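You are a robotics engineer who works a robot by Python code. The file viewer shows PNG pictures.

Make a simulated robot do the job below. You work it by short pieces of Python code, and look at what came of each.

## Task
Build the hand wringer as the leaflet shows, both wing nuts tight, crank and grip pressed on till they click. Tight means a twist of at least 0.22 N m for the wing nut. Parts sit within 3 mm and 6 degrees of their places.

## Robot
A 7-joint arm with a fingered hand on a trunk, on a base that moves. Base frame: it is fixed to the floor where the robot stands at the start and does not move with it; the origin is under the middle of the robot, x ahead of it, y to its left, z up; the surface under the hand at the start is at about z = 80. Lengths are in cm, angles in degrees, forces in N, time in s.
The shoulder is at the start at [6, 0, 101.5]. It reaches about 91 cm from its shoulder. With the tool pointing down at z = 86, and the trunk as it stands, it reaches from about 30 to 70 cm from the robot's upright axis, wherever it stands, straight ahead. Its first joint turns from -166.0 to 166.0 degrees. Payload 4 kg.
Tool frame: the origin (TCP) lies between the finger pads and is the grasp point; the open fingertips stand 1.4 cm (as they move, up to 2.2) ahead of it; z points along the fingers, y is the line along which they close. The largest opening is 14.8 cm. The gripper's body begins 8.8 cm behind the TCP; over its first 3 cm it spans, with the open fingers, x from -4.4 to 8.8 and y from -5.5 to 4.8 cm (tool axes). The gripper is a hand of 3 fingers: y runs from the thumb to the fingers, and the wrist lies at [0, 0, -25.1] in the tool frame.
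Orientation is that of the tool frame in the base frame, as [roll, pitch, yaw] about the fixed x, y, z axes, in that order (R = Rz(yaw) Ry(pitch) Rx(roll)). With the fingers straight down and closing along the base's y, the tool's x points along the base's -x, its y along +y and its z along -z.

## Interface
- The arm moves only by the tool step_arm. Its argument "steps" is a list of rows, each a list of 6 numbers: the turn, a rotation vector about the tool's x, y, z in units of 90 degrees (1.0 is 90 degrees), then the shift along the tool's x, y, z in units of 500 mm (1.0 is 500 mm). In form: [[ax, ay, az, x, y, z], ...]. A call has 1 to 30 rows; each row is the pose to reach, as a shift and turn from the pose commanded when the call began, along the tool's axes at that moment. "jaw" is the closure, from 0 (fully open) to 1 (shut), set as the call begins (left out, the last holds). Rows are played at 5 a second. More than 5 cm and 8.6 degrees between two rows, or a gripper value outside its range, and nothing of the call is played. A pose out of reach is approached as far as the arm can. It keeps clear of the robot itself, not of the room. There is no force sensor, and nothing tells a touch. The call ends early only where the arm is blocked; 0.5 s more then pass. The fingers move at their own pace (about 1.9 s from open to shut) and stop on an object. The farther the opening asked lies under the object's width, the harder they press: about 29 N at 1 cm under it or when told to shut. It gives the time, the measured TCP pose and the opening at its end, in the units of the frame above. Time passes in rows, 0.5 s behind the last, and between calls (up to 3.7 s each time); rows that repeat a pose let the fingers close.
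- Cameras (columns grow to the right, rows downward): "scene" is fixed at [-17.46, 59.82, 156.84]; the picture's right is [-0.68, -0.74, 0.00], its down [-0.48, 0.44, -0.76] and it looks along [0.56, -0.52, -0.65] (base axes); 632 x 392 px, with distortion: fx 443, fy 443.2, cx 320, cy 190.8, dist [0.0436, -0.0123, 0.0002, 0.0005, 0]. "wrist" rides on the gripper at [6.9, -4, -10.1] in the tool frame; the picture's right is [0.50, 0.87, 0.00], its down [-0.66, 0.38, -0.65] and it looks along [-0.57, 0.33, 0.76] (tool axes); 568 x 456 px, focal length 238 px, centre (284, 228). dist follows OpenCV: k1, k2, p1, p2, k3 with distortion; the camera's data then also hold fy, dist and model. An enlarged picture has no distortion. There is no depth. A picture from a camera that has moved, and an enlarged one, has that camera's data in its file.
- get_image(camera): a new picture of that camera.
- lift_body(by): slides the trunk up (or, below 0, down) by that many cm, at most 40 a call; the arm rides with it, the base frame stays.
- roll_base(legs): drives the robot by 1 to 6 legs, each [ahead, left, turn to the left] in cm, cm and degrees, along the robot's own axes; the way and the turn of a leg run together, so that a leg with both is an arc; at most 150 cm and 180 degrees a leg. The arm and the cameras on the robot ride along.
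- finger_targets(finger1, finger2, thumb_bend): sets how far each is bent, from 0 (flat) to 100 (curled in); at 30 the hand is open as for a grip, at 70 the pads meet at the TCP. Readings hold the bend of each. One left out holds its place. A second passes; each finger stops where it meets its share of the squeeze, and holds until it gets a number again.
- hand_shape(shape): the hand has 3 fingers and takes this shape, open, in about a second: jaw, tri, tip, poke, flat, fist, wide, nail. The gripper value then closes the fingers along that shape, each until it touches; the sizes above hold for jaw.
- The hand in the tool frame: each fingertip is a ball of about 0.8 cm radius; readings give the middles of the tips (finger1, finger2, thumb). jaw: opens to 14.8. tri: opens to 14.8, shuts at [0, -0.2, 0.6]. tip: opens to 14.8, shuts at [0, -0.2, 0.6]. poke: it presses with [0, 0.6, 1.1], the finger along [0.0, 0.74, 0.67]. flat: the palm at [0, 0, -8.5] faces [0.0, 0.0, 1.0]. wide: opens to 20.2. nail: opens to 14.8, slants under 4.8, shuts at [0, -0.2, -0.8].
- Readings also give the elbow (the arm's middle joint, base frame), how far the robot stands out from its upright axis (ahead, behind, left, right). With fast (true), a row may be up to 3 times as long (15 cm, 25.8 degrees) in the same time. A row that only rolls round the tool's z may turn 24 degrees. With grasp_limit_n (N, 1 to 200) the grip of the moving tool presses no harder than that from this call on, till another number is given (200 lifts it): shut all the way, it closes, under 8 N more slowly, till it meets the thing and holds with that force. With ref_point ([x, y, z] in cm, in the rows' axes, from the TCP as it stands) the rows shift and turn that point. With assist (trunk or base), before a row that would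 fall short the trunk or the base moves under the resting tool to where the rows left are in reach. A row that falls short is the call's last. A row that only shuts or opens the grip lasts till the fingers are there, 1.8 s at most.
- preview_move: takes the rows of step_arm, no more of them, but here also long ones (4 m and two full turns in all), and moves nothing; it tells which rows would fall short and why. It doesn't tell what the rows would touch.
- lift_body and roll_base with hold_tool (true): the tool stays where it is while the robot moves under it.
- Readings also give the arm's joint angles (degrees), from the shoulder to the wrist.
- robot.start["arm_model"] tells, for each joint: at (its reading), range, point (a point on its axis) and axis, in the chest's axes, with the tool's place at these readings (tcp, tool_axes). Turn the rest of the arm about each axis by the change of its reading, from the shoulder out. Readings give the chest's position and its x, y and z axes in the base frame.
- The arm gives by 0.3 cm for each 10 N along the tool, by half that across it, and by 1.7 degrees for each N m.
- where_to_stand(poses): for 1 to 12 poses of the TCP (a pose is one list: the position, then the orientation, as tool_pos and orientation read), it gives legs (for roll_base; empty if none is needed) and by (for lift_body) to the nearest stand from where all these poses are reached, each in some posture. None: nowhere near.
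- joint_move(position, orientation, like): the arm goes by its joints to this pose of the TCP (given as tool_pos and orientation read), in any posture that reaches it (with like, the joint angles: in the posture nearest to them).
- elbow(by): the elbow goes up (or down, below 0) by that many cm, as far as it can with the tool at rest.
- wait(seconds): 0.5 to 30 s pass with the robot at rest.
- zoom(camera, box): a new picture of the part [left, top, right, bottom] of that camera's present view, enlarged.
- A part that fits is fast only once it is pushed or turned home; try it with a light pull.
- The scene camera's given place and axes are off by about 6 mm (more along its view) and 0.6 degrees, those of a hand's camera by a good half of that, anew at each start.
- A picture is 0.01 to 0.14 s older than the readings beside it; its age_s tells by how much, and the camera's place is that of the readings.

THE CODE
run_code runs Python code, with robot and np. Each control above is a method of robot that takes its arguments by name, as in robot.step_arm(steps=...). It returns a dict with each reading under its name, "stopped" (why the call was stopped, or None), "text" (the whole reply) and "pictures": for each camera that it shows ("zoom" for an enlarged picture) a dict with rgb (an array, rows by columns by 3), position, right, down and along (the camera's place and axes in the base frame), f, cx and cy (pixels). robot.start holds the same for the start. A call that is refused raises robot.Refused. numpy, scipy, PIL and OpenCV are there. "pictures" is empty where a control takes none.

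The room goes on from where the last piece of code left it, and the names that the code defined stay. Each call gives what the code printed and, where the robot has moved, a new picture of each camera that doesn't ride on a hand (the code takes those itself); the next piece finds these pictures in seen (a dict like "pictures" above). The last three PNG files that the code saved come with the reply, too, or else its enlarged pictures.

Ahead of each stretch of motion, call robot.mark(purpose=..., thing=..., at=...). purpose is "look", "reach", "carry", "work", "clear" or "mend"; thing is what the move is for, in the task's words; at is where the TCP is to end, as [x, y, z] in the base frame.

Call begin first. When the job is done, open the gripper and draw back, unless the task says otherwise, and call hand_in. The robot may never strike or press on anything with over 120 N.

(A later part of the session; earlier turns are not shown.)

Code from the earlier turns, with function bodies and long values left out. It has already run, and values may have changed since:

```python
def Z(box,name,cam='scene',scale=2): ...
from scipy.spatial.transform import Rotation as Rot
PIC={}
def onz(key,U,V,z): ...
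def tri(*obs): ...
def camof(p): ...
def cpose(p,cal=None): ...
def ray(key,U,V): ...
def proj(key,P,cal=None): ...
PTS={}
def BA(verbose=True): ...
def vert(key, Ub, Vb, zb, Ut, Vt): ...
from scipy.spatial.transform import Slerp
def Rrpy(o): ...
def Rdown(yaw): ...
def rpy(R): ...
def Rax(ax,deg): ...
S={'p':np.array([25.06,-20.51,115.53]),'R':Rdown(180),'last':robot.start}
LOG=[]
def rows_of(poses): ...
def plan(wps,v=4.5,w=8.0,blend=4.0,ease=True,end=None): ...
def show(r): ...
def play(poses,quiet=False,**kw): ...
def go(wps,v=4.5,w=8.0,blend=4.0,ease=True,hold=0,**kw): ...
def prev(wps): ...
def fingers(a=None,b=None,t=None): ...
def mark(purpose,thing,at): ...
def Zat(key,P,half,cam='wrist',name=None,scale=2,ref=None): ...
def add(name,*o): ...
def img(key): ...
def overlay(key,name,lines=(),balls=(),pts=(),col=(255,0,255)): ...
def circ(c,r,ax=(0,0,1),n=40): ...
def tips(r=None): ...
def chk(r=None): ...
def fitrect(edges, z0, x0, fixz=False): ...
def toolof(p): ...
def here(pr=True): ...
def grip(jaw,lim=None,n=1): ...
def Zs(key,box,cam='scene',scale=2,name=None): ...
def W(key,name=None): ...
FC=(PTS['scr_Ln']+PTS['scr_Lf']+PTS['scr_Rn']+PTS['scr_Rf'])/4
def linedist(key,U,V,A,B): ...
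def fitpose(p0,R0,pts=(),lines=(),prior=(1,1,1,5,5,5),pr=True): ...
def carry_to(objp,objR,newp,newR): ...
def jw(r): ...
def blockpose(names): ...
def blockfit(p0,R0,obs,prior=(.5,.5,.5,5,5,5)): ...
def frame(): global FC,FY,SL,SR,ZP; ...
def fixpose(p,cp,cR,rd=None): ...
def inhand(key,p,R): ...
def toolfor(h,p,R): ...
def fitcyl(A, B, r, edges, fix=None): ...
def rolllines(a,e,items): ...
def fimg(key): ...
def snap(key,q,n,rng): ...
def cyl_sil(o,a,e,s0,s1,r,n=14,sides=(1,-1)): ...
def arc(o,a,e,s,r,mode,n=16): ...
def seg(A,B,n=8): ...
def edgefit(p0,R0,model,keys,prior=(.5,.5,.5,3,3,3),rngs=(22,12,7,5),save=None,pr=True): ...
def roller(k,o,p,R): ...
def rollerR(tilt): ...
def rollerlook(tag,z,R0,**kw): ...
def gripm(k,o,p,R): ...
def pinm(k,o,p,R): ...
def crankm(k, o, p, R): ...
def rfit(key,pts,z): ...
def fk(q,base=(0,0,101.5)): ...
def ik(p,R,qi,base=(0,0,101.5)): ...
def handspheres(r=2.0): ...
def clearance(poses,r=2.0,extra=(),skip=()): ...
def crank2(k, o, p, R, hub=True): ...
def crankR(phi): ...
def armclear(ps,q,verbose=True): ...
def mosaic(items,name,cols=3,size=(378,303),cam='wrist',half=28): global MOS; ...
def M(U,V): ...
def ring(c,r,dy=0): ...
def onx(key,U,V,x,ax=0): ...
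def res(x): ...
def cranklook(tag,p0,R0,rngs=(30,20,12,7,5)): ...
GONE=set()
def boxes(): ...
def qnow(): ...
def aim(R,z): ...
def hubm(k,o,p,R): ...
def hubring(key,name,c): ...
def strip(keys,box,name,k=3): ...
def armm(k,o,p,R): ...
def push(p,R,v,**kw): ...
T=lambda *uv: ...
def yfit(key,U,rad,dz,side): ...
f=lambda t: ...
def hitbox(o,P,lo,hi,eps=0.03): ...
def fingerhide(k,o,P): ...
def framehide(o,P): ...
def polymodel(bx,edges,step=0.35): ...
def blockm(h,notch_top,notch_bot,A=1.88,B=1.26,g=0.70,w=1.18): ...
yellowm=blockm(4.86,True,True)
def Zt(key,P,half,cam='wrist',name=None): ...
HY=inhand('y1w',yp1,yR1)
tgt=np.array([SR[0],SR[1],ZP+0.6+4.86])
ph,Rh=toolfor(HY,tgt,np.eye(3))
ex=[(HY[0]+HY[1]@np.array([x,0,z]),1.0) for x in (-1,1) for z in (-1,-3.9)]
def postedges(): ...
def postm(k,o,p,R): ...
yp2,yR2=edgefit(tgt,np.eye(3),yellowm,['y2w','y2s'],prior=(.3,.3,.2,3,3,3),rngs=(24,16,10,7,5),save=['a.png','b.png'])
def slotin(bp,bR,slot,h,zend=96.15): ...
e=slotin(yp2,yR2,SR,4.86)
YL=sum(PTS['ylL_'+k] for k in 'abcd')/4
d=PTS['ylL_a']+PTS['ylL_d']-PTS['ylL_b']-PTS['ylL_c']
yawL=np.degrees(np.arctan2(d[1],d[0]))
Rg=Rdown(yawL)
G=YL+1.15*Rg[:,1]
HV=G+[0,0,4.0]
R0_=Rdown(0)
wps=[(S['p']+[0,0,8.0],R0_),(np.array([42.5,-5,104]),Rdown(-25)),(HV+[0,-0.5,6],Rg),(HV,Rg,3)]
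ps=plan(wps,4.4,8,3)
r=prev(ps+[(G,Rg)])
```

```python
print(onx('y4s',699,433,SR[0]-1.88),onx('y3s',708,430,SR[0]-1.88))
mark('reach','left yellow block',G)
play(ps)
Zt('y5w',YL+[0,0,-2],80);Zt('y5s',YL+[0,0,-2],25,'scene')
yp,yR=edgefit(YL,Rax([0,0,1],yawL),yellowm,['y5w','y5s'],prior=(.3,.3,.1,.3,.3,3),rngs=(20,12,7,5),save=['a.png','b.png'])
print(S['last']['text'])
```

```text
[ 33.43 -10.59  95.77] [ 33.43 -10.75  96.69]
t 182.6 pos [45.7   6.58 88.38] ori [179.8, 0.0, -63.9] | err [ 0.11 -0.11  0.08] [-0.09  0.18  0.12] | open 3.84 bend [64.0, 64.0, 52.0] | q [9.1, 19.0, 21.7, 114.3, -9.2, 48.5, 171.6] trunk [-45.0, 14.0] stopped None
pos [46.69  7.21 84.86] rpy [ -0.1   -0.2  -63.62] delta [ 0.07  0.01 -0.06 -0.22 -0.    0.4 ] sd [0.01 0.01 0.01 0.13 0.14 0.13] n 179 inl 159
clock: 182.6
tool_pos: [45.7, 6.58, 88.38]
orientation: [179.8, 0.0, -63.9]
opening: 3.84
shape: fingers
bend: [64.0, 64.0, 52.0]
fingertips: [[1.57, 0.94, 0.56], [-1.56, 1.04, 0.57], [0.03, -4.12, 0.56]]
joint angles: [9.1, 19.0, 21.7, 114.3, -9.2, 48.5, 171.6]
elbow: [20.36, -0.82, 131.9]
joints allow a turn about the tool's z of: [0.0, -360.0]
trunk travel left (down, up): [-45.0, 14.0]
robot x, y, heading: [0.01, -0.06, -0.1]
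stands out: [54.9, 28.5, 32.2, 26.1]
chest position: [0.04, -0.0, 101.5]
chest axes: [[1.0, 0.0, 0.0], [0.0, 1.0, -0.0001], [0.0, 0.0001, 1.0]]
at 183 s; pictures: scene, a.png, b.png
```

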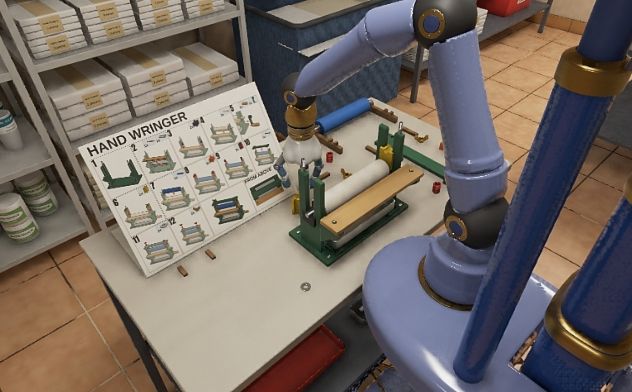

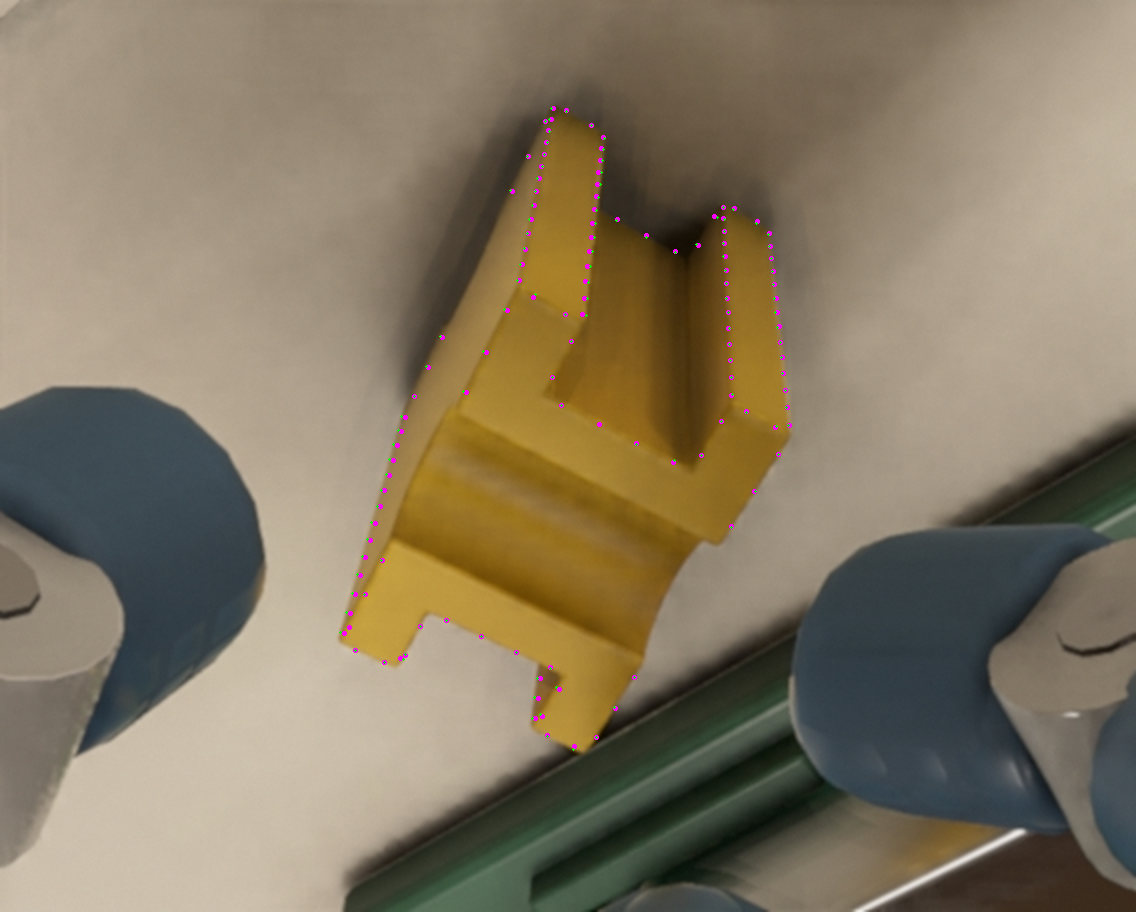

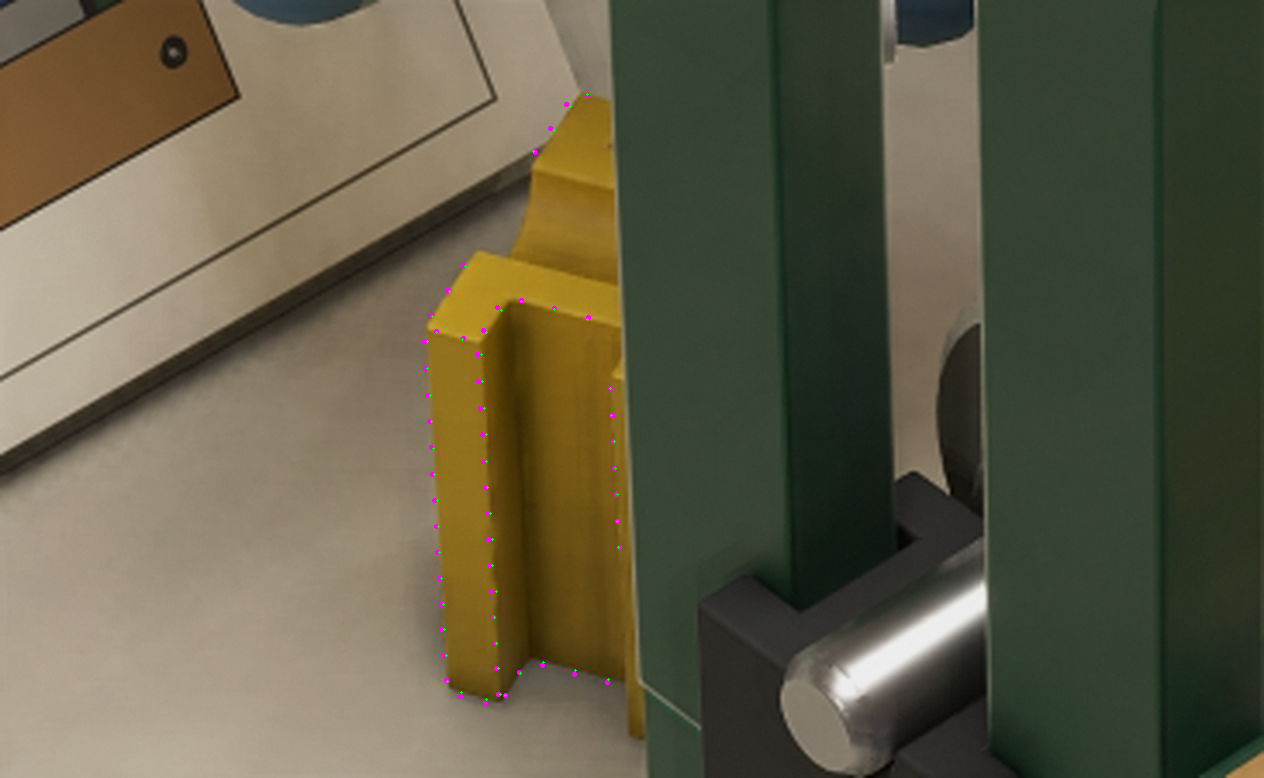

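```python
Rg=Rdown(-62.3);G=yp+1.15*Rg[:,1];G[2]=84.3
ps=plan([(G+[0,0,2.0],Rg),(G,Rg,1.5)],2.5,8,0.5);r=prev(ps);assert 'every row' in r['text']
play(ps)
fingers(67.3,67.3,63)
Zt('y6w',yp+[0,0,-2],80);Zt('y6s',yp+[0,0,-2],25,'scene')
yp1,yR1=edgefit(yp,yR,yellowm,['y6w','y6s'],prior=(.3,.3,.2,3,3,3),rngs=(24,16,10,7,5),save=['a.png'])
HY=inhand('y6w',yp1,yR1);print(HY)
```

```text
every row is in reach
fingertips at the last pose, as now bent (base frame): [[45.6, 4.8, 83.7], [44.1, 7.6, 83.7], [49.3, 8.5, 83.7]]
t 183.9 pos [45.53  6.71 84.3 ] ori [179.8, 0.1, -62.1] | err [-0.14  0.04  0.  ] [-0.    0.22  0.2 ] | open 3.84 bend [64.0, 64.0, 52.0] | q [0.8, 22.7, 12.2, 116.2, -7.0, 41.9, 167.8] trunk [-45.0, 14.0] stopped None
t 185.1 pos [45.62  6.6  84.36] ori [179.9, 0.1, -62.1] | err [-0.05 -0.07  0.06] [0.04 0.14 0.2 ] | open 2.43 bend [66.0, 66.0, 61.0] | q [0.9, 22.6, 12.3, 116.2, -7.0, 41.9, 167.8] trunk [-45.0, 14.0] stopped None
tips [[1.19, 0.89, 0.6], [-1.19, 0.84, 0.68], [0.04, -2.78, 0.83]]
pos [46.56  7.15 84.85] rpy [  0.49  -0.55 -62.92] delta [-0.13 -0.05 -0.   -0.05 -0.68  0.71] sd [0.01 0.01 0.01 0.14 0.15 0.14] n 153 inl 152
(array([-0.05, -1.05, -0.54]), array([[ 1.  ,  0.01, -0.01],
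       [ 0.01, -1.  ,  0.01],
       [-0.01, -0.01, -1.  ]]))
at 185 s; pictures: scene, a.png
```

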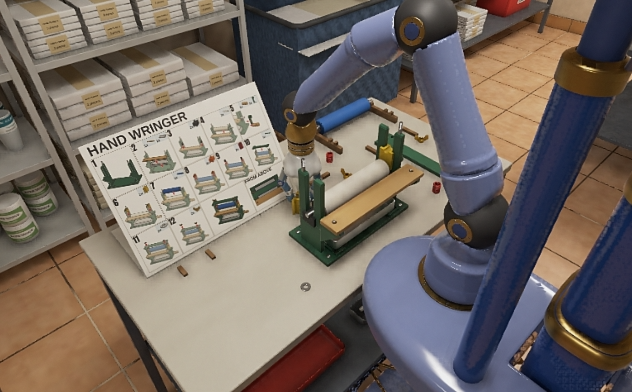

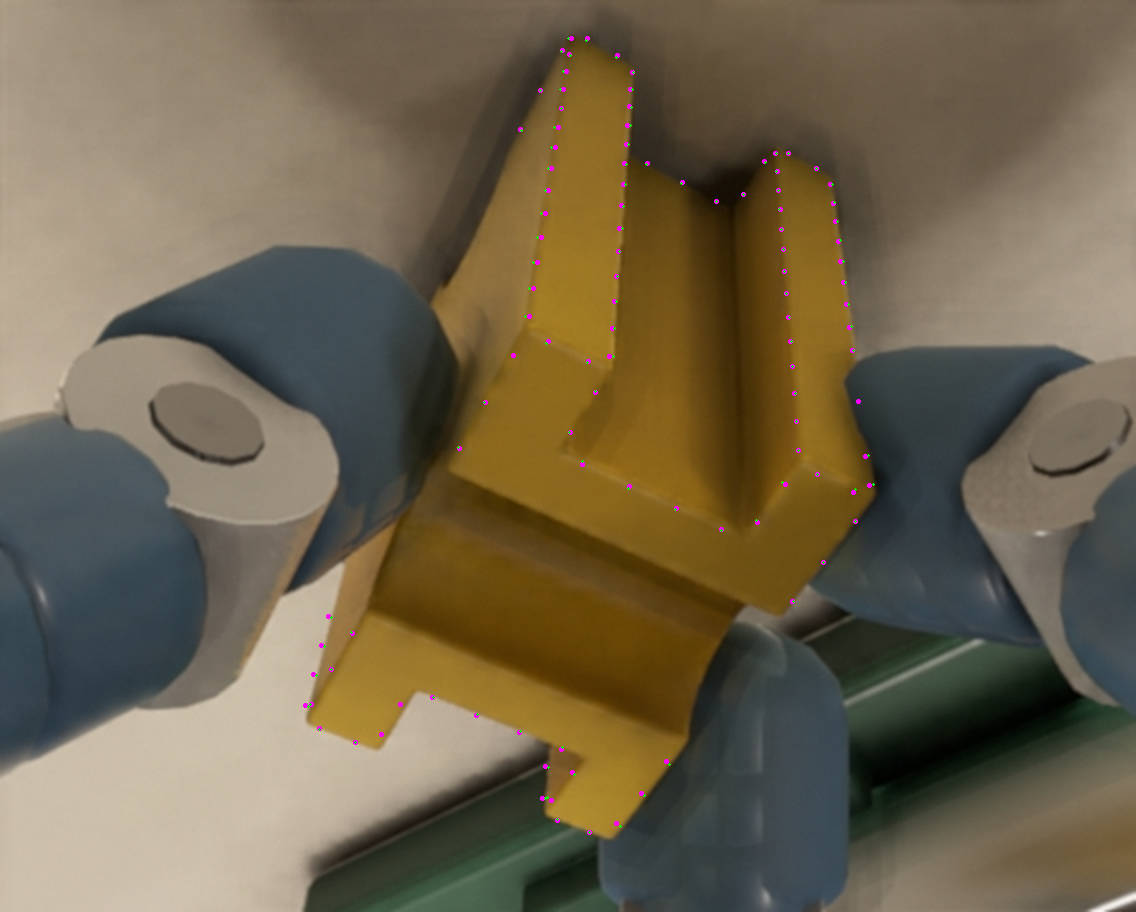

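```python
GONE.add('yellowL')
tgt=np.array([SL[0],SL[1],ZP+0.6+4.86])
ph,Rh=toolfor(HY,tgt,np.eye(3))
wps=[(S['p']+[-0.3,0,11],Rdown(-45)),(np.array([41.5,8,108.5]),Rdown(-12)),(ph+[0,0,3.6],Rh),(ph,Rh,2)]
ps=plan(wps,4.3,8,3)
ex=[(HY[0]+HY[1]@np.array([x,y,z]),0.3) for x in (-1.58,1.58) for y in (-.97,.97) for z in (-.3,-2,-3.3,-4.56)]
clearance(ps,r=[1.5,1.5,2.9],extra=ex);r=prev(ps+[(ph-[0,0,9.7],Rh)]);armclear(ps,qnow(),False)
assert 'every row' in r['text']
mark('carry','left yellow block',ph-[0,0,9.7])
play(ps)
Zt('y7w',tgt+[0,0,-4.5],100);Zt('y7s',tgt+[0,0,-3.5],32,'scene')
yp2,yR2=edgefit(tgt,np.eye(3),yellowm,['y7w','y7s'],prior=(.3,.3,.2,3,3,3),rngs=(24,16,10,7,5),save=['a.png','b.png'])
print('bottom',yp2+yR2@[0,0,-4.86],SL,inhand('y7w',yp2,yR2))
```

```text
{'cheekL': (0.6, 10), 'studL': (0.3, 9), 'roller': (3.4, 0), 'table': (2.3, 0)} 11
every row is in reach
fingertips at the last pose, as now bent (base frame): [[36.6, 11.1, 95.6], [34.2, 11.1, 95.5], [35.4, 14.8, 95.4]]
t 187.8 pos [ 35.26  12.03 105.96] ori [179.6, 0.6, 0.8] | err [-0.13 -0.03  0.01] [ 0.19  0.   -0.04] | open 2.32 bend [67.0, 66.0, 61.0] | q [1.3, -7.1, 21.5, 110.5, 2.5, 76.8, 108.6] trunk [-45.0, 14.0] stopped None
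pos [ 35.33  13.08 106.56] rpy [-0.05 -0.46  0.99] delta [ 0.   -0.04  0.08 -0.05 -0.46  0.99] sd [0.01 0.01 0.01 0.13 0.14 0.13] n 198 inl 190
bottom [ 35.37  13.08 101.7 ] [35.32 13.12  0.  ] (array([-0.02, -1.04, -0.62]), array([[ 1.  , -0.  , -0.02],
       [-0.  , -1.  ,  0.01],
       [-0.02, -0.01, -1.  ]]))
at 188 s; pictures: scene, a.png, b.png
```

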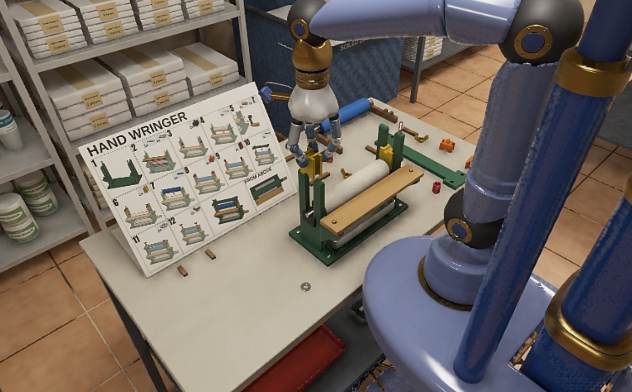

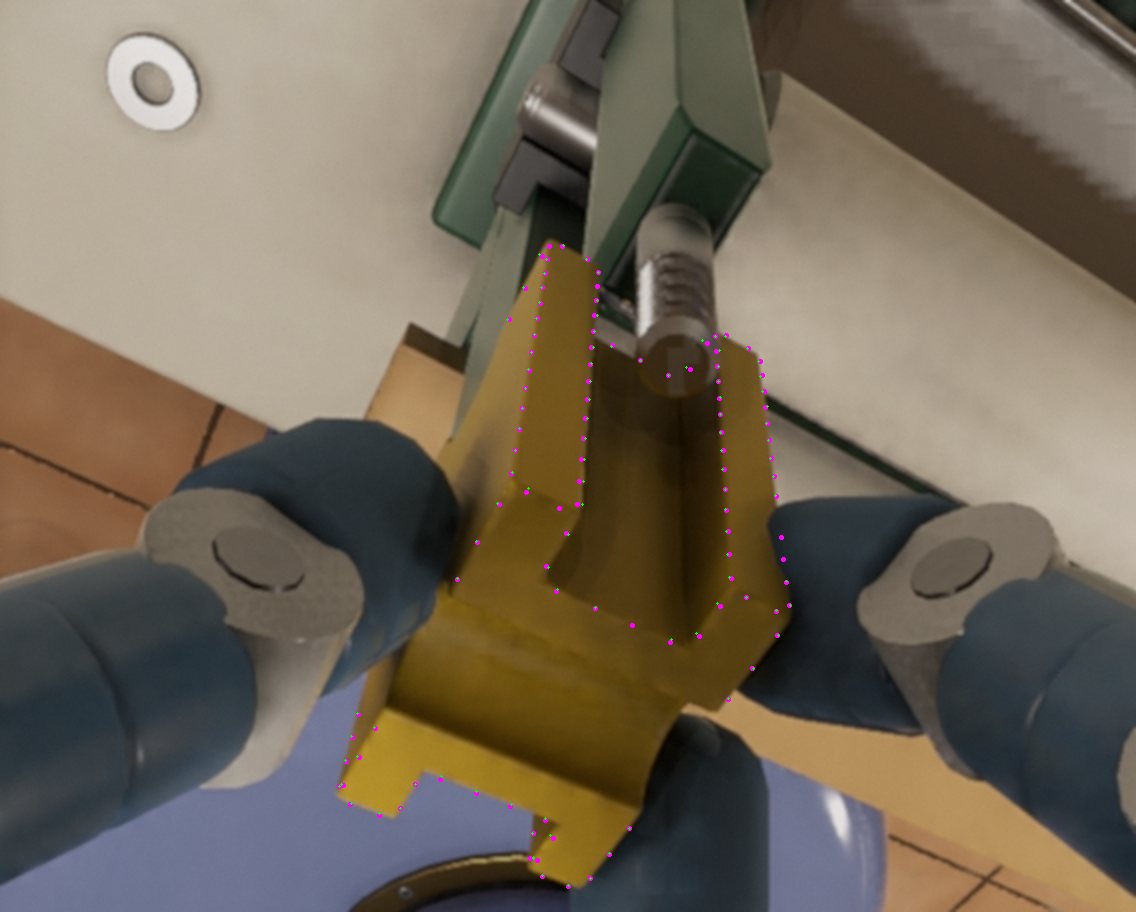

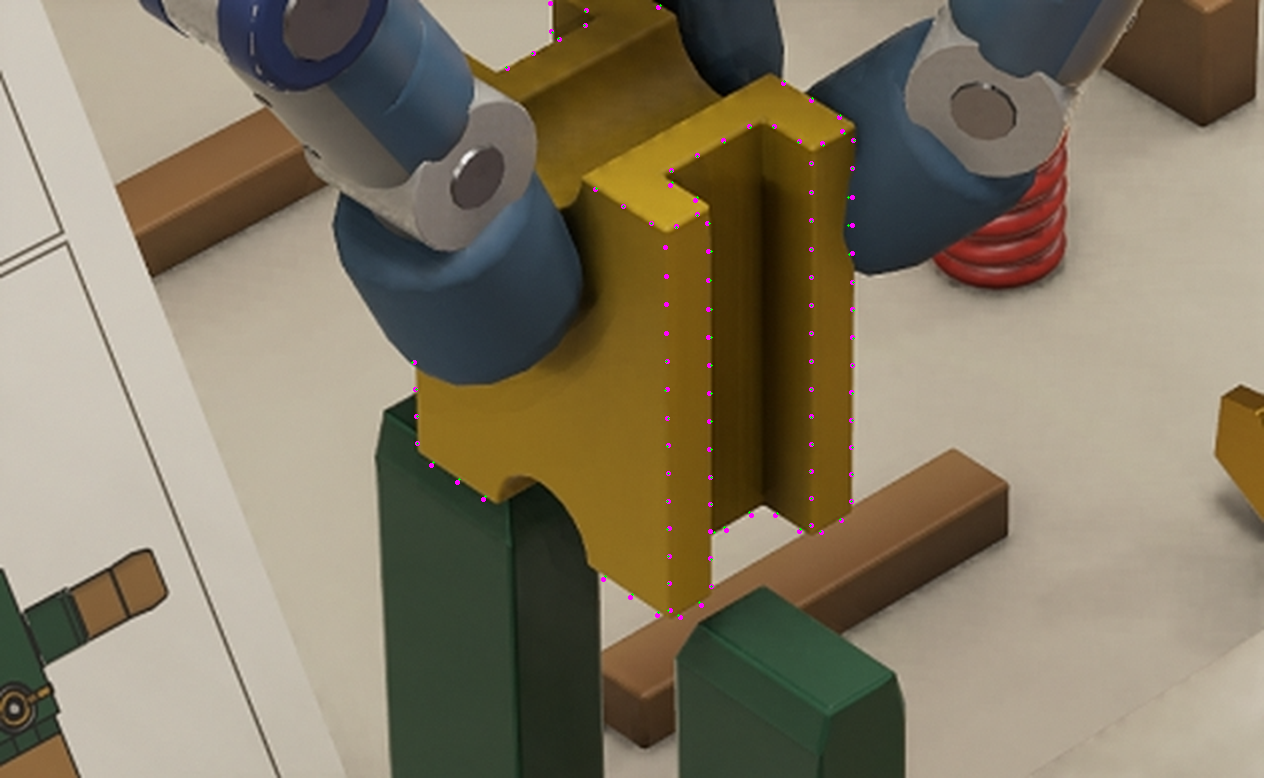

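```python
e=slotin(yp2,yR2,SL,4.86)
Zt('y8s',e+[0,0,-2],32,'scene')
fingers(64,64,52.5)
Zt('y9s',e+[0,0,-2],32,'scene',name='b.png')
Zat('bl0',np.array([68.85,-30.5,82.85]),60,cam='scene',name='a.png')
def RB(t): return Rax([0,1,0],-t)@Rdown(90)
for t in (12,15,18,21):
    R=RB(t);p=np.array([68.85,-30.5,82.85])+0.7*R[:,1]-0.3*R[:,2]
    print(t,R[:,2],ik(p,R,np.array([30,60,30,50,-30,60,-20.])))
    prev([(S['p']+[0,0,9],S['R']),(p-8*R[:,2],R),(p,R)])
```

```text
t 189.7 pos [35.37 12.13 96.21] ori [179.3, 0.9, 0.0] | err [0.01 0.03 0.06] [-0.16 -0.16  0.16] | open 2.32 bend [67.0, 66.0, 60.0] | q [0.5, -1.6, 22.7, 123.3, 0.4, 59.2, 111.9] trunk [-45.0, 14.0] stopped None
t 190.8 pos [35.33 12.16 96.21] ori [179.4, 0.9, 0.0] | err [-0.03  0.06  0.06] [-0.06 -0.16  0.16] | open 3.94 bend [64.0, 64.0, 52.0] | q [0.5, -1.7, 22.7, 123.4, 0.5, 59.2, 111.9] trunk [-45.0, 14.0] stopped None
tips [[1.58, 0.99, 0.65], [-1.61, 0.99, 0.58], [0.03, -4.22, 0.55]]
12 [ 0.21 -0.   -0.98] (array([ 33.82,  74.31,  31.36,  24.27, -25.67,  73.62, -22.27]), np.float64(8.51514918288328e-06))
every row is in reach
fingertips at the last pose, as now bent (base frame): [[70.6, -28.9, 82.9], [70.6, -32.1, 82.9], [65.5, -30.5, 81.8]]
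15 [ 0.26 -0.   -0.97] (array([ 37.63,  68.97,  31.62,  37.12, -24.63,  64.7 , -20.48]), np.float64(1.893896922368078e-06))
every row is in reach
fingertips at the last pose, as now bent (base frame): [[70.6, -28.9, 83.0], [70.6, -32.1, 83.0], [65.6, -30.5, 81.7]]
18 [ 0.31 -0.   -0.95] (array([ 40.35,  65.78,  32.2 ,  45.21, -23.98,  57.93, -19.82]), np.float64(3.858695624495311e-07))
every row is in reach
fingertips at the last pose, as now bent (base frame): [[70.6, -28.9, 83.1], [70.6, -32.1, 83.1], [65.6, -30.5, 81.5]]
21 [ 0.36 -0.   -0.93] (array([ 42.75,  63.42,  32.95,  51.6 , -23.52,  51.91, -19.58]), np.float64(6.635544833532511e-07))
every row is in reach
fingertips at the last pose, as now bent (base frame): [[70.6, -28.9, 83.2], [70.6, -32.1, 83.2], [65.7, -30.5, 81.3]]
at 191 s; pictures: scene, b.png, a.png
```

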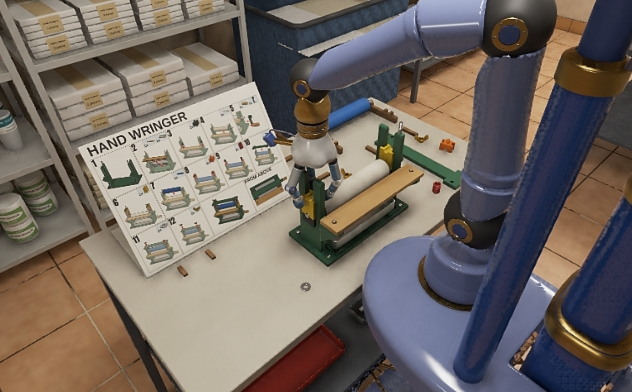

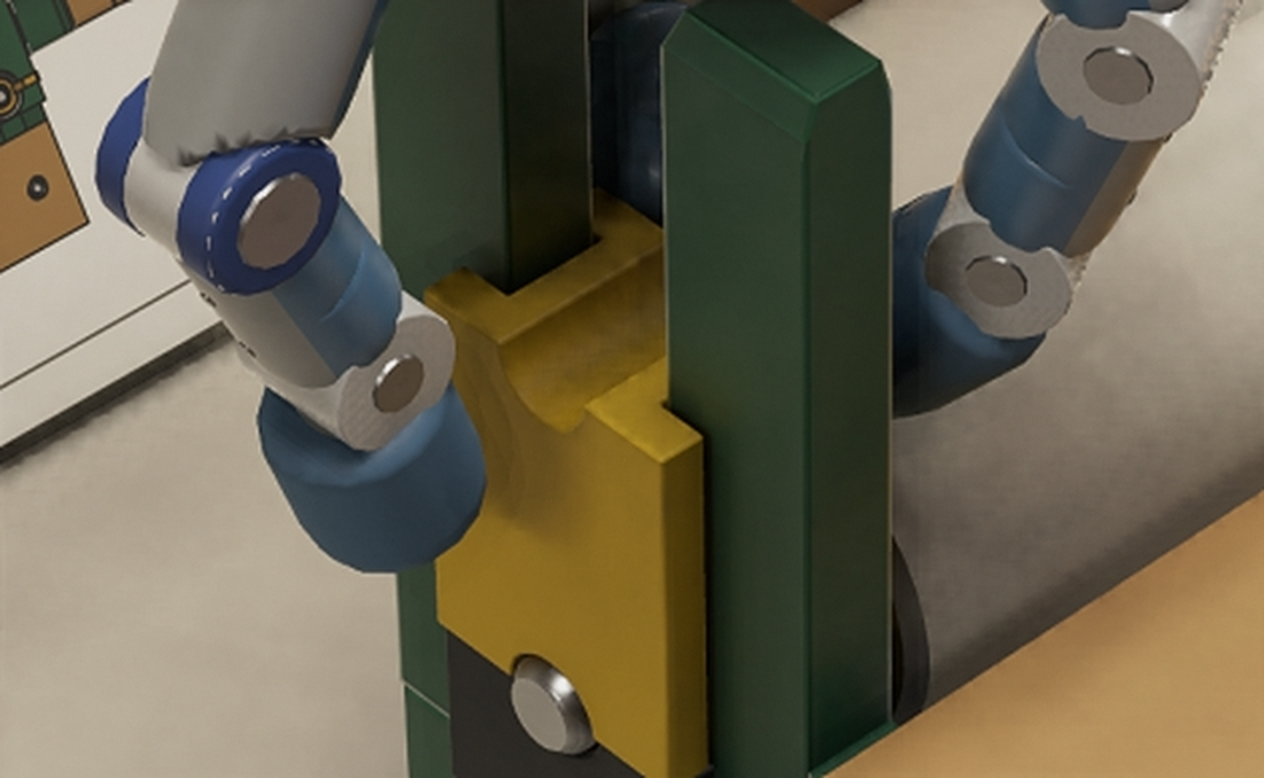

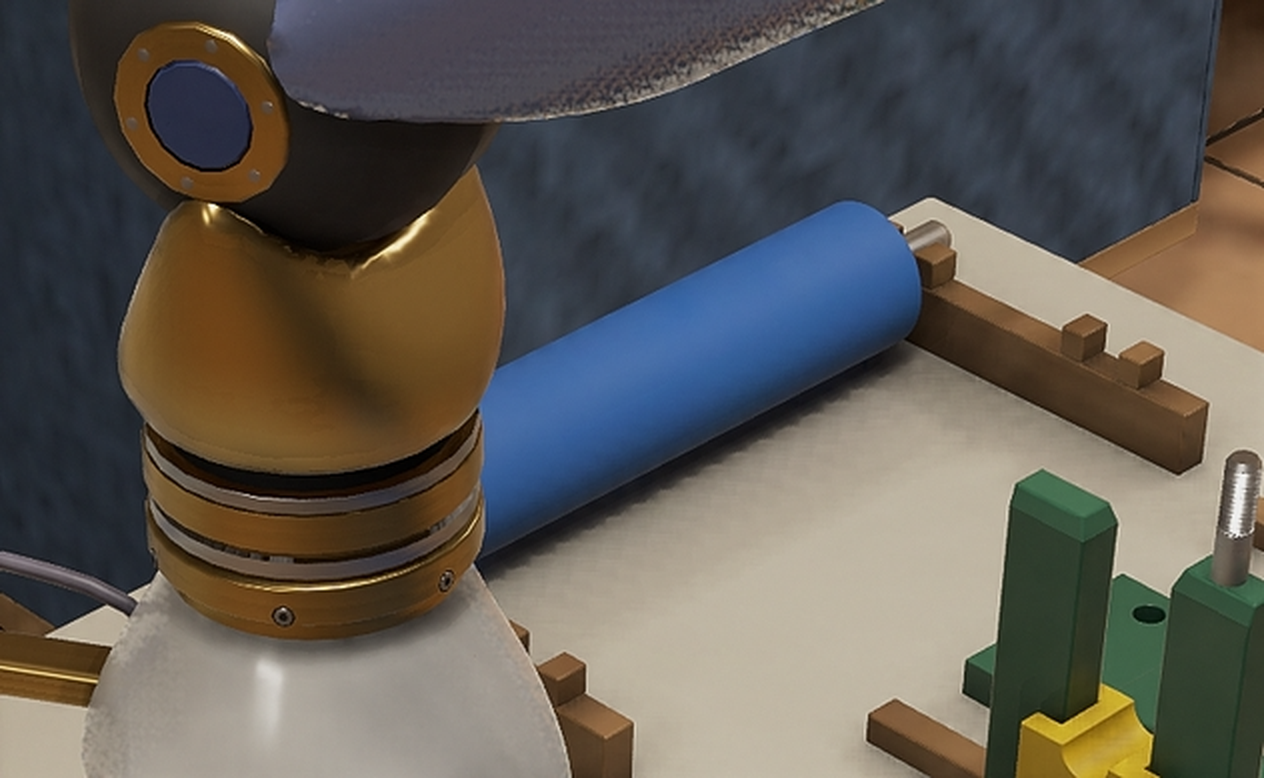

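```python
BC=np.array([68.85,-30.45,82.85]);Rg=RB(15);G=BC+0.7*Rg[:,1]-0.3*Rg[:,2];HV=G-6.5*Rg[:,2]
sl=Slerp([0,1],Rot.from_matrix([Rdown(0),Rg]));f=lambda t:sl([t]).as_matrix()[0]
wps=[(S['p']+[0,0,10.5],Rdown(0)),(np.array([51,-10,104]),f(0.55)),(HV-4*Rg[:,2],Rg),(HV,Rg,3)]
ps=plan(wps,4.6,8,3.5);clearance(ps,r=5.3);r=prev(ps+[(G,Rg)]);o=armclear(ps+[(G,Rg)],qnow())
assert 'every row' in r['text'] and min(a[2] for a in o)>2
mark('reach','blue roller',G)
play(ps,jaw=jw(5.3),grasp_limit_n=30)
LONG=14.0
W('b0w');Zt('b0z',BC+[0,9,0],90);Zt('b0s',BC,65,'scene')
bp,bR=edgefit(BC,rollerR(0),roller,['b0w','b0z','b0s'],prior=(.3,.3,.1,1,.01,1),rngs=(16,10,7,5),save=['a.png','b.png','c.png'])
```

```text
{'cheekL': (2.1, 0), 'studL': (0.5, 3), 'blue': (3.4, 16)} 17
every row is in reach
fingertips at the last pose, as now bent (base frame): [[70.6, -28.9, 83.0], [70.6, -32.1, 83.0], [65.6, -30.5, 81.6]]
[  1.  -3.  22. 121.   1.  64. 111.] 0.0 15.2 [  7.   1. 135.] [ 36.  12. 124.]
[  4.  -5.  16. 109.  -0.  75.  92.] 0.0 16.2 [  7.   1. 135.] [ 38.   8. 131.]
[ 11.   3.   9. 102.  -3.  69.  55.] 0.0 16.2 [ 12.  -1. 135.] [ 44.  -2. 130.]
[21. 17.  7. 90. -3. 63. 21.] 0.0 16.2 [ 18.  -4. 133.] [ 49. -12. 127.]
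[31. 35. 10. 71. -3. 62. -7.] 0.0 14.6 [ 26. -11. 127.] [ 56. -23. 122.]
[ 34.  58.  13.  42.  -4.  68. -27.] 0.0 5.7 [ 32. -16. 116.] [ 61. -30. 115.]
[ 32.  67.  13.  37.  -5.  63. -27.] 0.0 1.4 [ 34. -17. 112.] [ 63. -30. 108.]
Traceback (most recent call last):
  File "code126", line 5, in <module>
    assert 'every row' in r['text'] and min(a[2] for a in o)>2
           ^^^^^^^^^^^^^^^^^^^^^^^^^^^^^^^^^^^^^^^^^^^^^^^^^^^
AssertionError
at 191 s; pictures: scene
```

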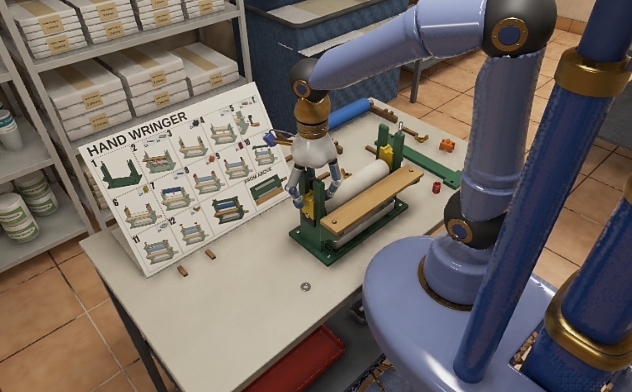

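```python
for t in (18,20,22,24):
    Rg=RB(t);G=BC+0.7*Rg[:,1]-0.3*Rg[:,2];HV=G-6.5*Rg[:,2]
    sl=Slerp([0,1],Rot.from_matrix([Rdown(0),Rg]));f=lambda t:sl([t]).as_matrix()[0]
    wps=[(S['p']+[0,0,10.5],Rdown(0)),(np.array([51,-10,104]),f(0.55)),(HV-4*Rg[:,2],Rg),(HV,Rg,3)]
    ps=plan(wps,4.6,8,3.5);o=armclear(ps+[(G,Rg)],qnow(),False);print(t,o[-1],'thumb bottom',[(G+Rg@[0,-r,0.6])[2]-0.85 for r in (5.3,4.6)])
for i,(p,R,r) in enumerate(LOG):
    if 62<r['clock']<85: print(i,r['clock'],p.round(2),r['bend'],r['fingertips'])
```

```text
18 (array([ 34.,  63.,  13.,  45.,  -3.,  56., -28.]), np.float64(0.0), np.float64(3.3), array([ 33., -17., 114.]), array([ 62., -30., 107.])) thumb bottom [np.float64(80.2932048709867), np.float64(80.50951676704916)]
20 (array([ 34.,  61.,  13.,  50.,  -2.,  52., -29.]), np.float64(0.0), np.float64(4.3), array([ 32., -17., 115.]), array([ 61., -30., 107.])) thumb bottom [np.float64(80.14479955446615), np.float64(80.38421365479412)]
22 (array([ 35.,  60.,  14.,  54.,  -1.,  48., -30.]), np.float64(0.0), np.float64(5.2), array([ 32., -17., 115.]), array([ 60., -30., 107.])) thumb bottom [np.float64(79.99865451391676), np.float64(80.2608791293079)]
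24 (array([ 36.,  58.,  14.,  57.,   0.,  45., -31.]), np.float64(0.0), np.float64(5.9), array([ 31., -17., 116.]), array([ 59., -30., 106.])) thumb bottom [np.float64(79.85494780455855), np.float64(80.13966345471161)]
23 64.9 [ 61.1 -30.6  93. ] [46.0, 46.0, 46.0] [[4.62, 2.6, 0.61], [-4.6, 2.61, 0.58], [0.01, -5.28, 0.54]]
24 66.3 [ 60.98 -30.5   83.25] [46.0, 46.0, 46.0] [[4.62, 2.6, 0.61], [-4.6, 2.61, 0.58], [0.01, -5.28, 0.54]]
25 69.2 [ 60.98 -30.5   88.25] [50.0, 50.0, 61.0] [[3.91, 2.29, 0.61], [-4.01, 2.33, 0.49], [0.02, -3.53, 1.18]]
26 72.4 [ 35.91   0.46 103.12] [50.0, 50.0, 61.0] [[3.81, 2.39, 0.64], [-4.02, 2.2, 0.58], [0.02, -3.53, 1.18]]
27 74.3 [36.24  0.49 93.23] [50.0, 50.0, 61.0] [[3.73, 2.29, 0.58], [-4.02, 2.2, 0.58], [0.02, -3.53, 1.18]]
28 75.9 [36.38  0.47 90.87] [51.0, 50.0, 60.0] [[3.81, 2.23, 0.65], [-3.96, 2.09, 0.61], [0.04, -3.59, 1.14]]
29 80.4 [39.53  0.46 95.37] [46.0, 46.0, 53.0] [[4.55, 2.63, 0.6], [-4.61, 2.69, 0.6], [-0.04, -3.92, 0.56]]
30 83.3 [47.66 14.32 92.  ] [58.0, 58.0, 58.0] [[2.6, 1.55, 0.59], [-2.65, 1.51, 0.66], [-0.02, -2.94, 0.55]]
31 84.8 [47.68 14.34 83.65] [58.0, 58.0, 58.0] [[2.6, 1.55, 0.59], [-2.65, 1.51, 0.66], [-0.02, -2.94, 0.55]]
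at 191 s; pictures: none, as the robot has not moved
```

```python
Rg=RB(20);G=BC+0.8*Rg[:,1]-0.4*Rg[:,2];HV=G-6.0*Rg[:,2]
sl=Slerp([0,1],Rot.from_matrix([Rdown(0),Rg]));f=lambda t:sl([t]).as_matrix()[0]
wps=[(S['p']+[0,0,11],Rdown(0)),(np.array([51,-10,104]),f(0.55)),(HV-4*Rg[:,2],Rg),(HV,Rg,3)]
ps=plan(wps,4.6,8,3.5);clearance(ps,r=5.3);r=prev(ps+[(G,Rg)]);o=armclear(ps+[(G,Rg)],qnow(),False)
assert 'every row' in r['text'] and min(a[2] for a in o)>3
mark('reach','blue roller',G)
play(ps,jaw=jw(5.3),grasp_limit_n=30)
LONG=14.0
W('b0w');Zt('b0z',BC+[0,9,0],90);Zt('b0s',BC,65,'scene')
bp,bR=edgefit(BC,rollerR(0),roller,['b0w','b0z','b0s'],prior=(.3,.3,.1,1,.01,1),rngs=(16,10,7,5),save=['a.png','b.png','c.png'])
```

```text
{'cheekL': (2.1, 0), 'studL': (0.8, 3), 'blue': (3.1, 16)} 17
every row is in reach
fingertips at the last pose, as now bent (base frame): [[70.6, -28.9, 83.3], [70.6, -32.1, 83.3], [65.8, -30.5, 81.5]]
t 194.7 pos [ 67.48 -30.49  89.28] ori [160.1, 0.2, 90.0] | err [ 0.07 -0.04  0.14] [-0.2  0.1 -0. ] | open 9.01 bend [46.0, 46.0, 46.0] | q [35.5, 53.5, 12.6, 54.1, -0.7, 55.5, -29.3] trunk [-45.0, 14.0] stopped None
pos [ 68.63 -30.31  82.9 ] rpy [  0.    -0.08 -90.14] delta [-0.22  0.14  0.05 -0.08  0.   -0.1 ] sd [0.01 0.02 0.02 0.07 0.01 0.06] n 197 inl 179
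at 195 s; pictures: scene, a.png, b.png, c.png
```

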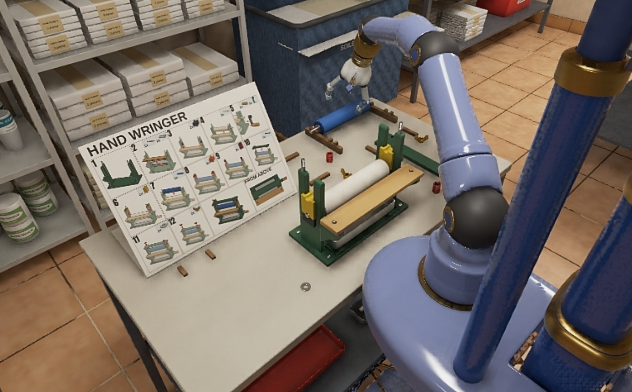

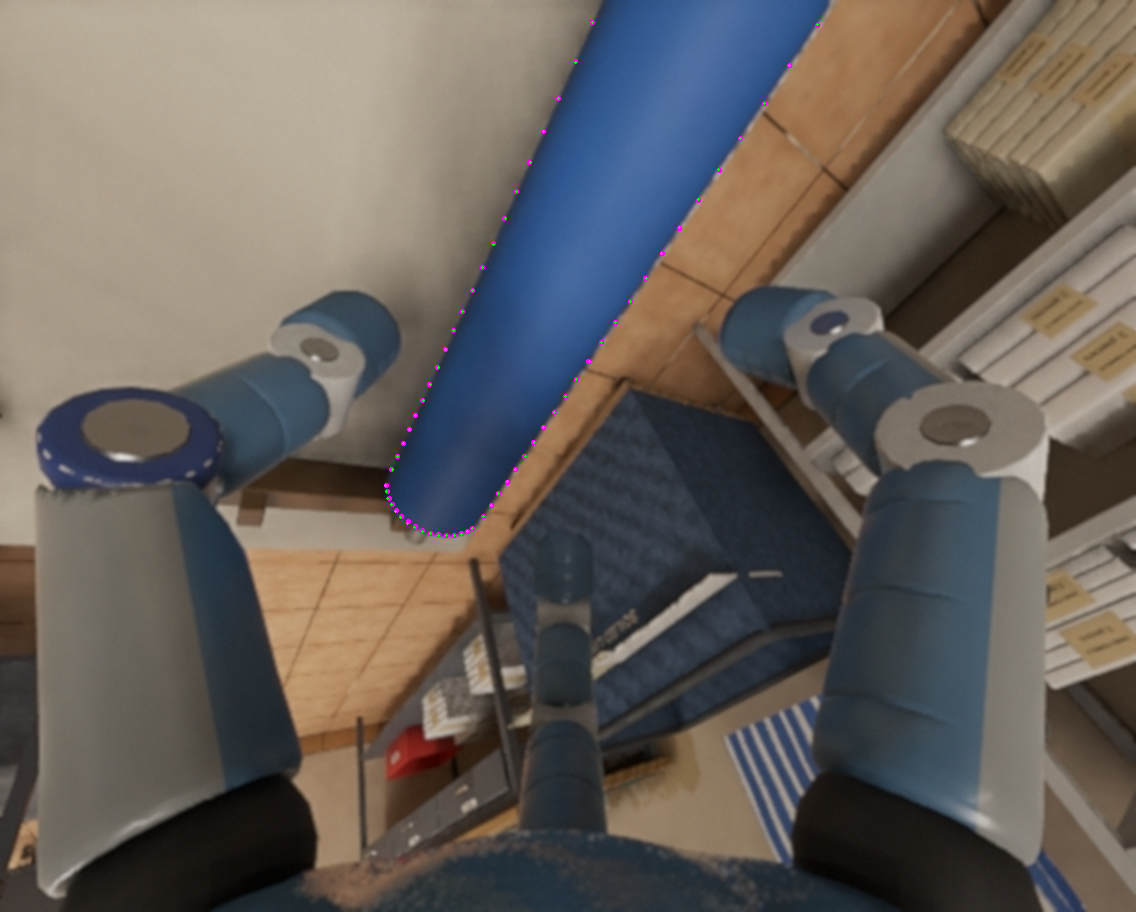

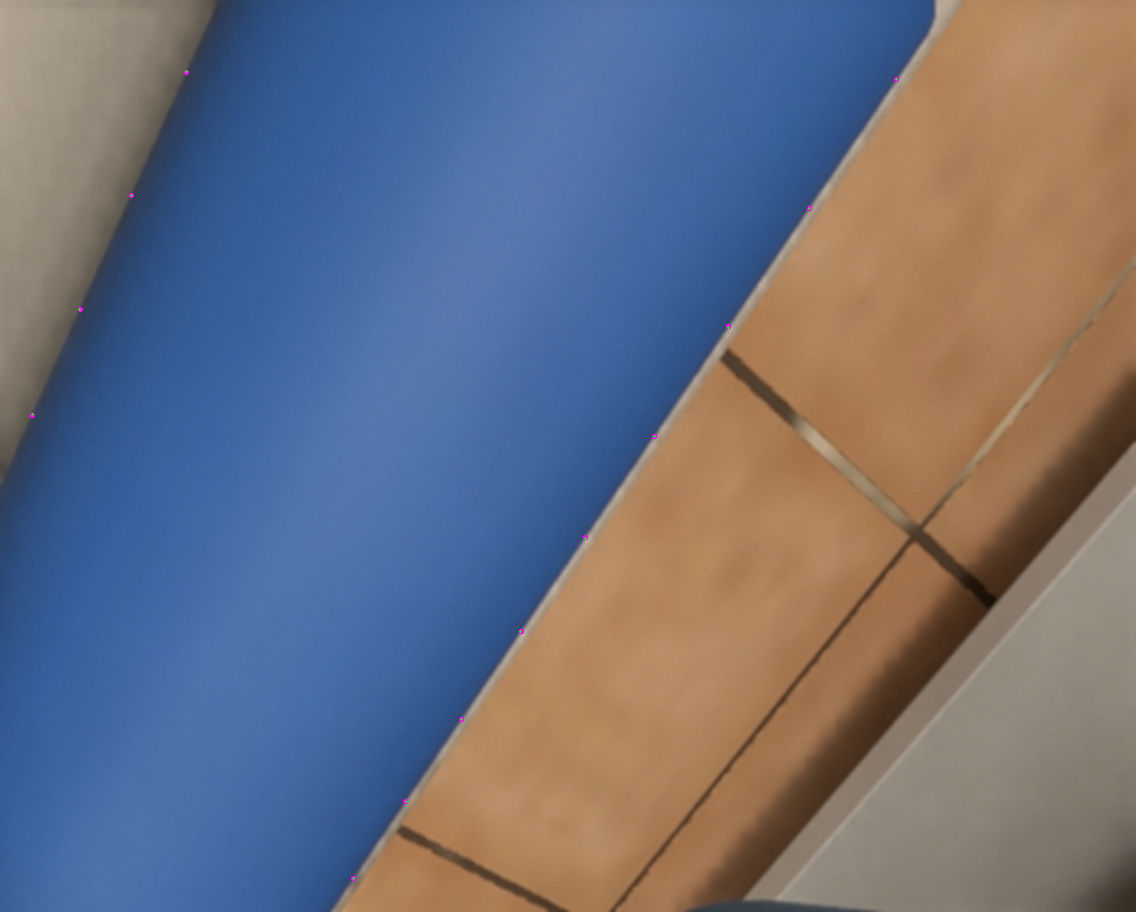

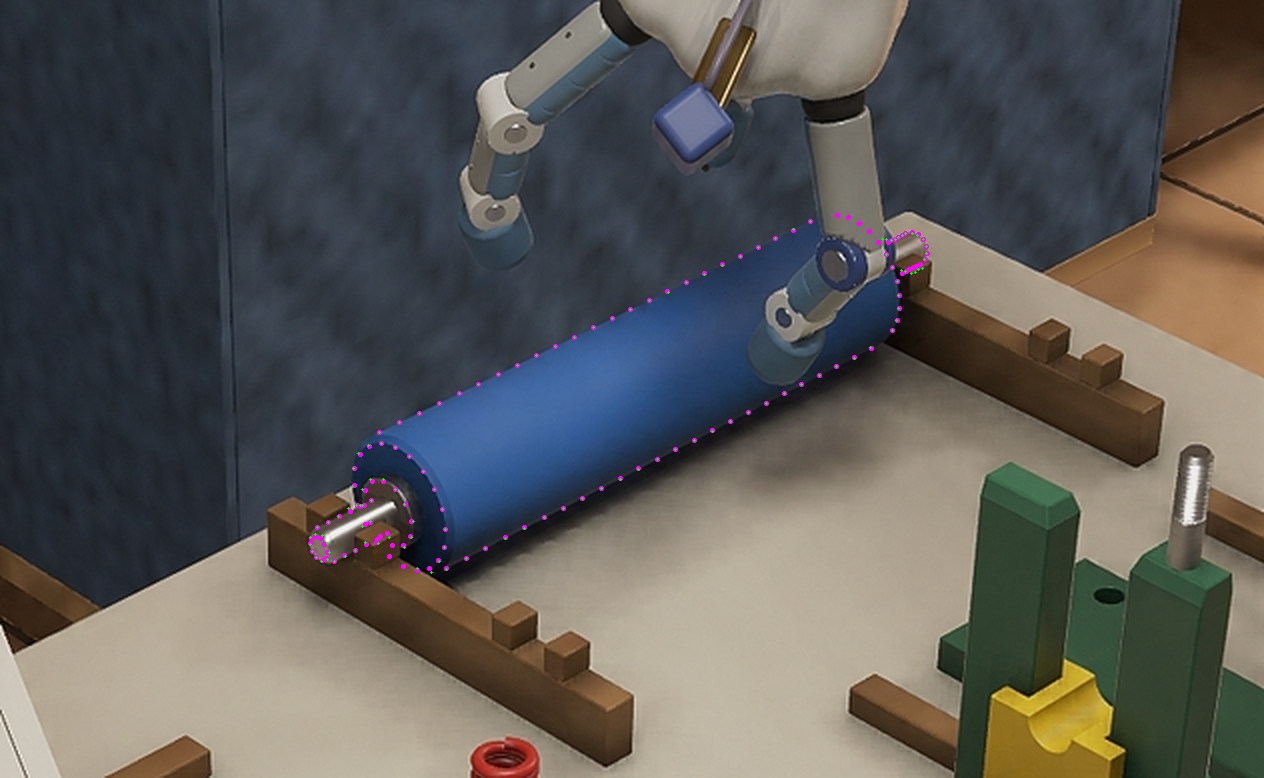

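```python
G=bp+0.75*Rg[:,1]-0.38*Rg[:,2];G1=bp+0.95*Rg[:,1]-2.2*Rg[:,2]
go([(G1,Rg),(G,Rg,1.2)],v=2.5,blend=0.5)
fingers(50.5,50.5,64)
p=S['p']+[-0.3,0,4.0]
mark('carry','blue roller',[FC[0]+0.7,FC[1],96.0])
go([(S['p']+[0,0,1.8],Rg,1.0),(p,Rg,2)],blend=0.5)
W('b1w');Zt('b1s',bp+[0,0,4],65,'scene')
bp1,bR1=edgefit(bp+[-0.3,0,4],bR,roller,['b1w','b1s'],prior=(.5,.5,.5,3,.01,3),rngs=(30,20,12,7,5),save=['a.png','b.png'])
HB=inhand('b1w',bp1,bR1);print(HB,S['last']['fingertips'])
```

```text
t 196.0 pos [ 69.05 -30.3   83.44] ori [160.1, 0.2, 90.0] | err [-0.15  0.01 -0.07] [-0.2  0.1 -0. ] | open 9.01 bend [46.0, 46.0, 46.0] | q [34.1, 60.1, 12.0, 51.4, -1.1, 51.5, -29.1] trunk [-45.0, 14.0] stopped None
t 197.2 pos [ 68.96 -30.39  83.55] ori [160.2, 0.3, 89.9] | err [-0.24 -0.08  0.04] [-0.3  0.2 -0.1] | open 5.51 bend [49.0, 49.0, 61.0] | q [34.0, 60.0, 11.9, 51.5, -1.2, 51.5, -28.9] trunk [-45.0, 14.0] stopped None
tips [[4.0, 2.29, 0.54], [-3.98, 2.33, 0.54], [-0.07, -3.28, 0.99]]
t 198.4 pos [ 68.87 -30.41  87.47] ori [160.1, 0.2, 89.9] | err [-0.03 -0.1  -0.04] [-0.2  0.1 -0.1] | open 5.49 bend [50.0, 50.0, 61.0] | q [34.2, 57.2, 12.1, 49.8, -0.9, 56.0, -28.8] trunk [-45.0, 14.0] stopped None
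pos [ 68.46 -30.38  86.65] rpy [  0.     0.87 -89.74] delta [ 0.13 -0.07 -0.25  0.96  0.    0.4 ] sd [0.02 0.03 0.02 0.07 0.01 0.06] n 183 inl 165
(array([ 0.02, -0.67,  0.65]), array([[-1.  ,  0.01, -0.02],
       [-0.  ,  0.94,  0.34],
       [ 0.02,  0.34, -0.94]])) [[3.92, 2.24, 0.67], [-3.91, 2.28, 0.72], [-0.01, -3.5, 1.06]]
at 198 s; pictures: scene, a.png, b.png
```

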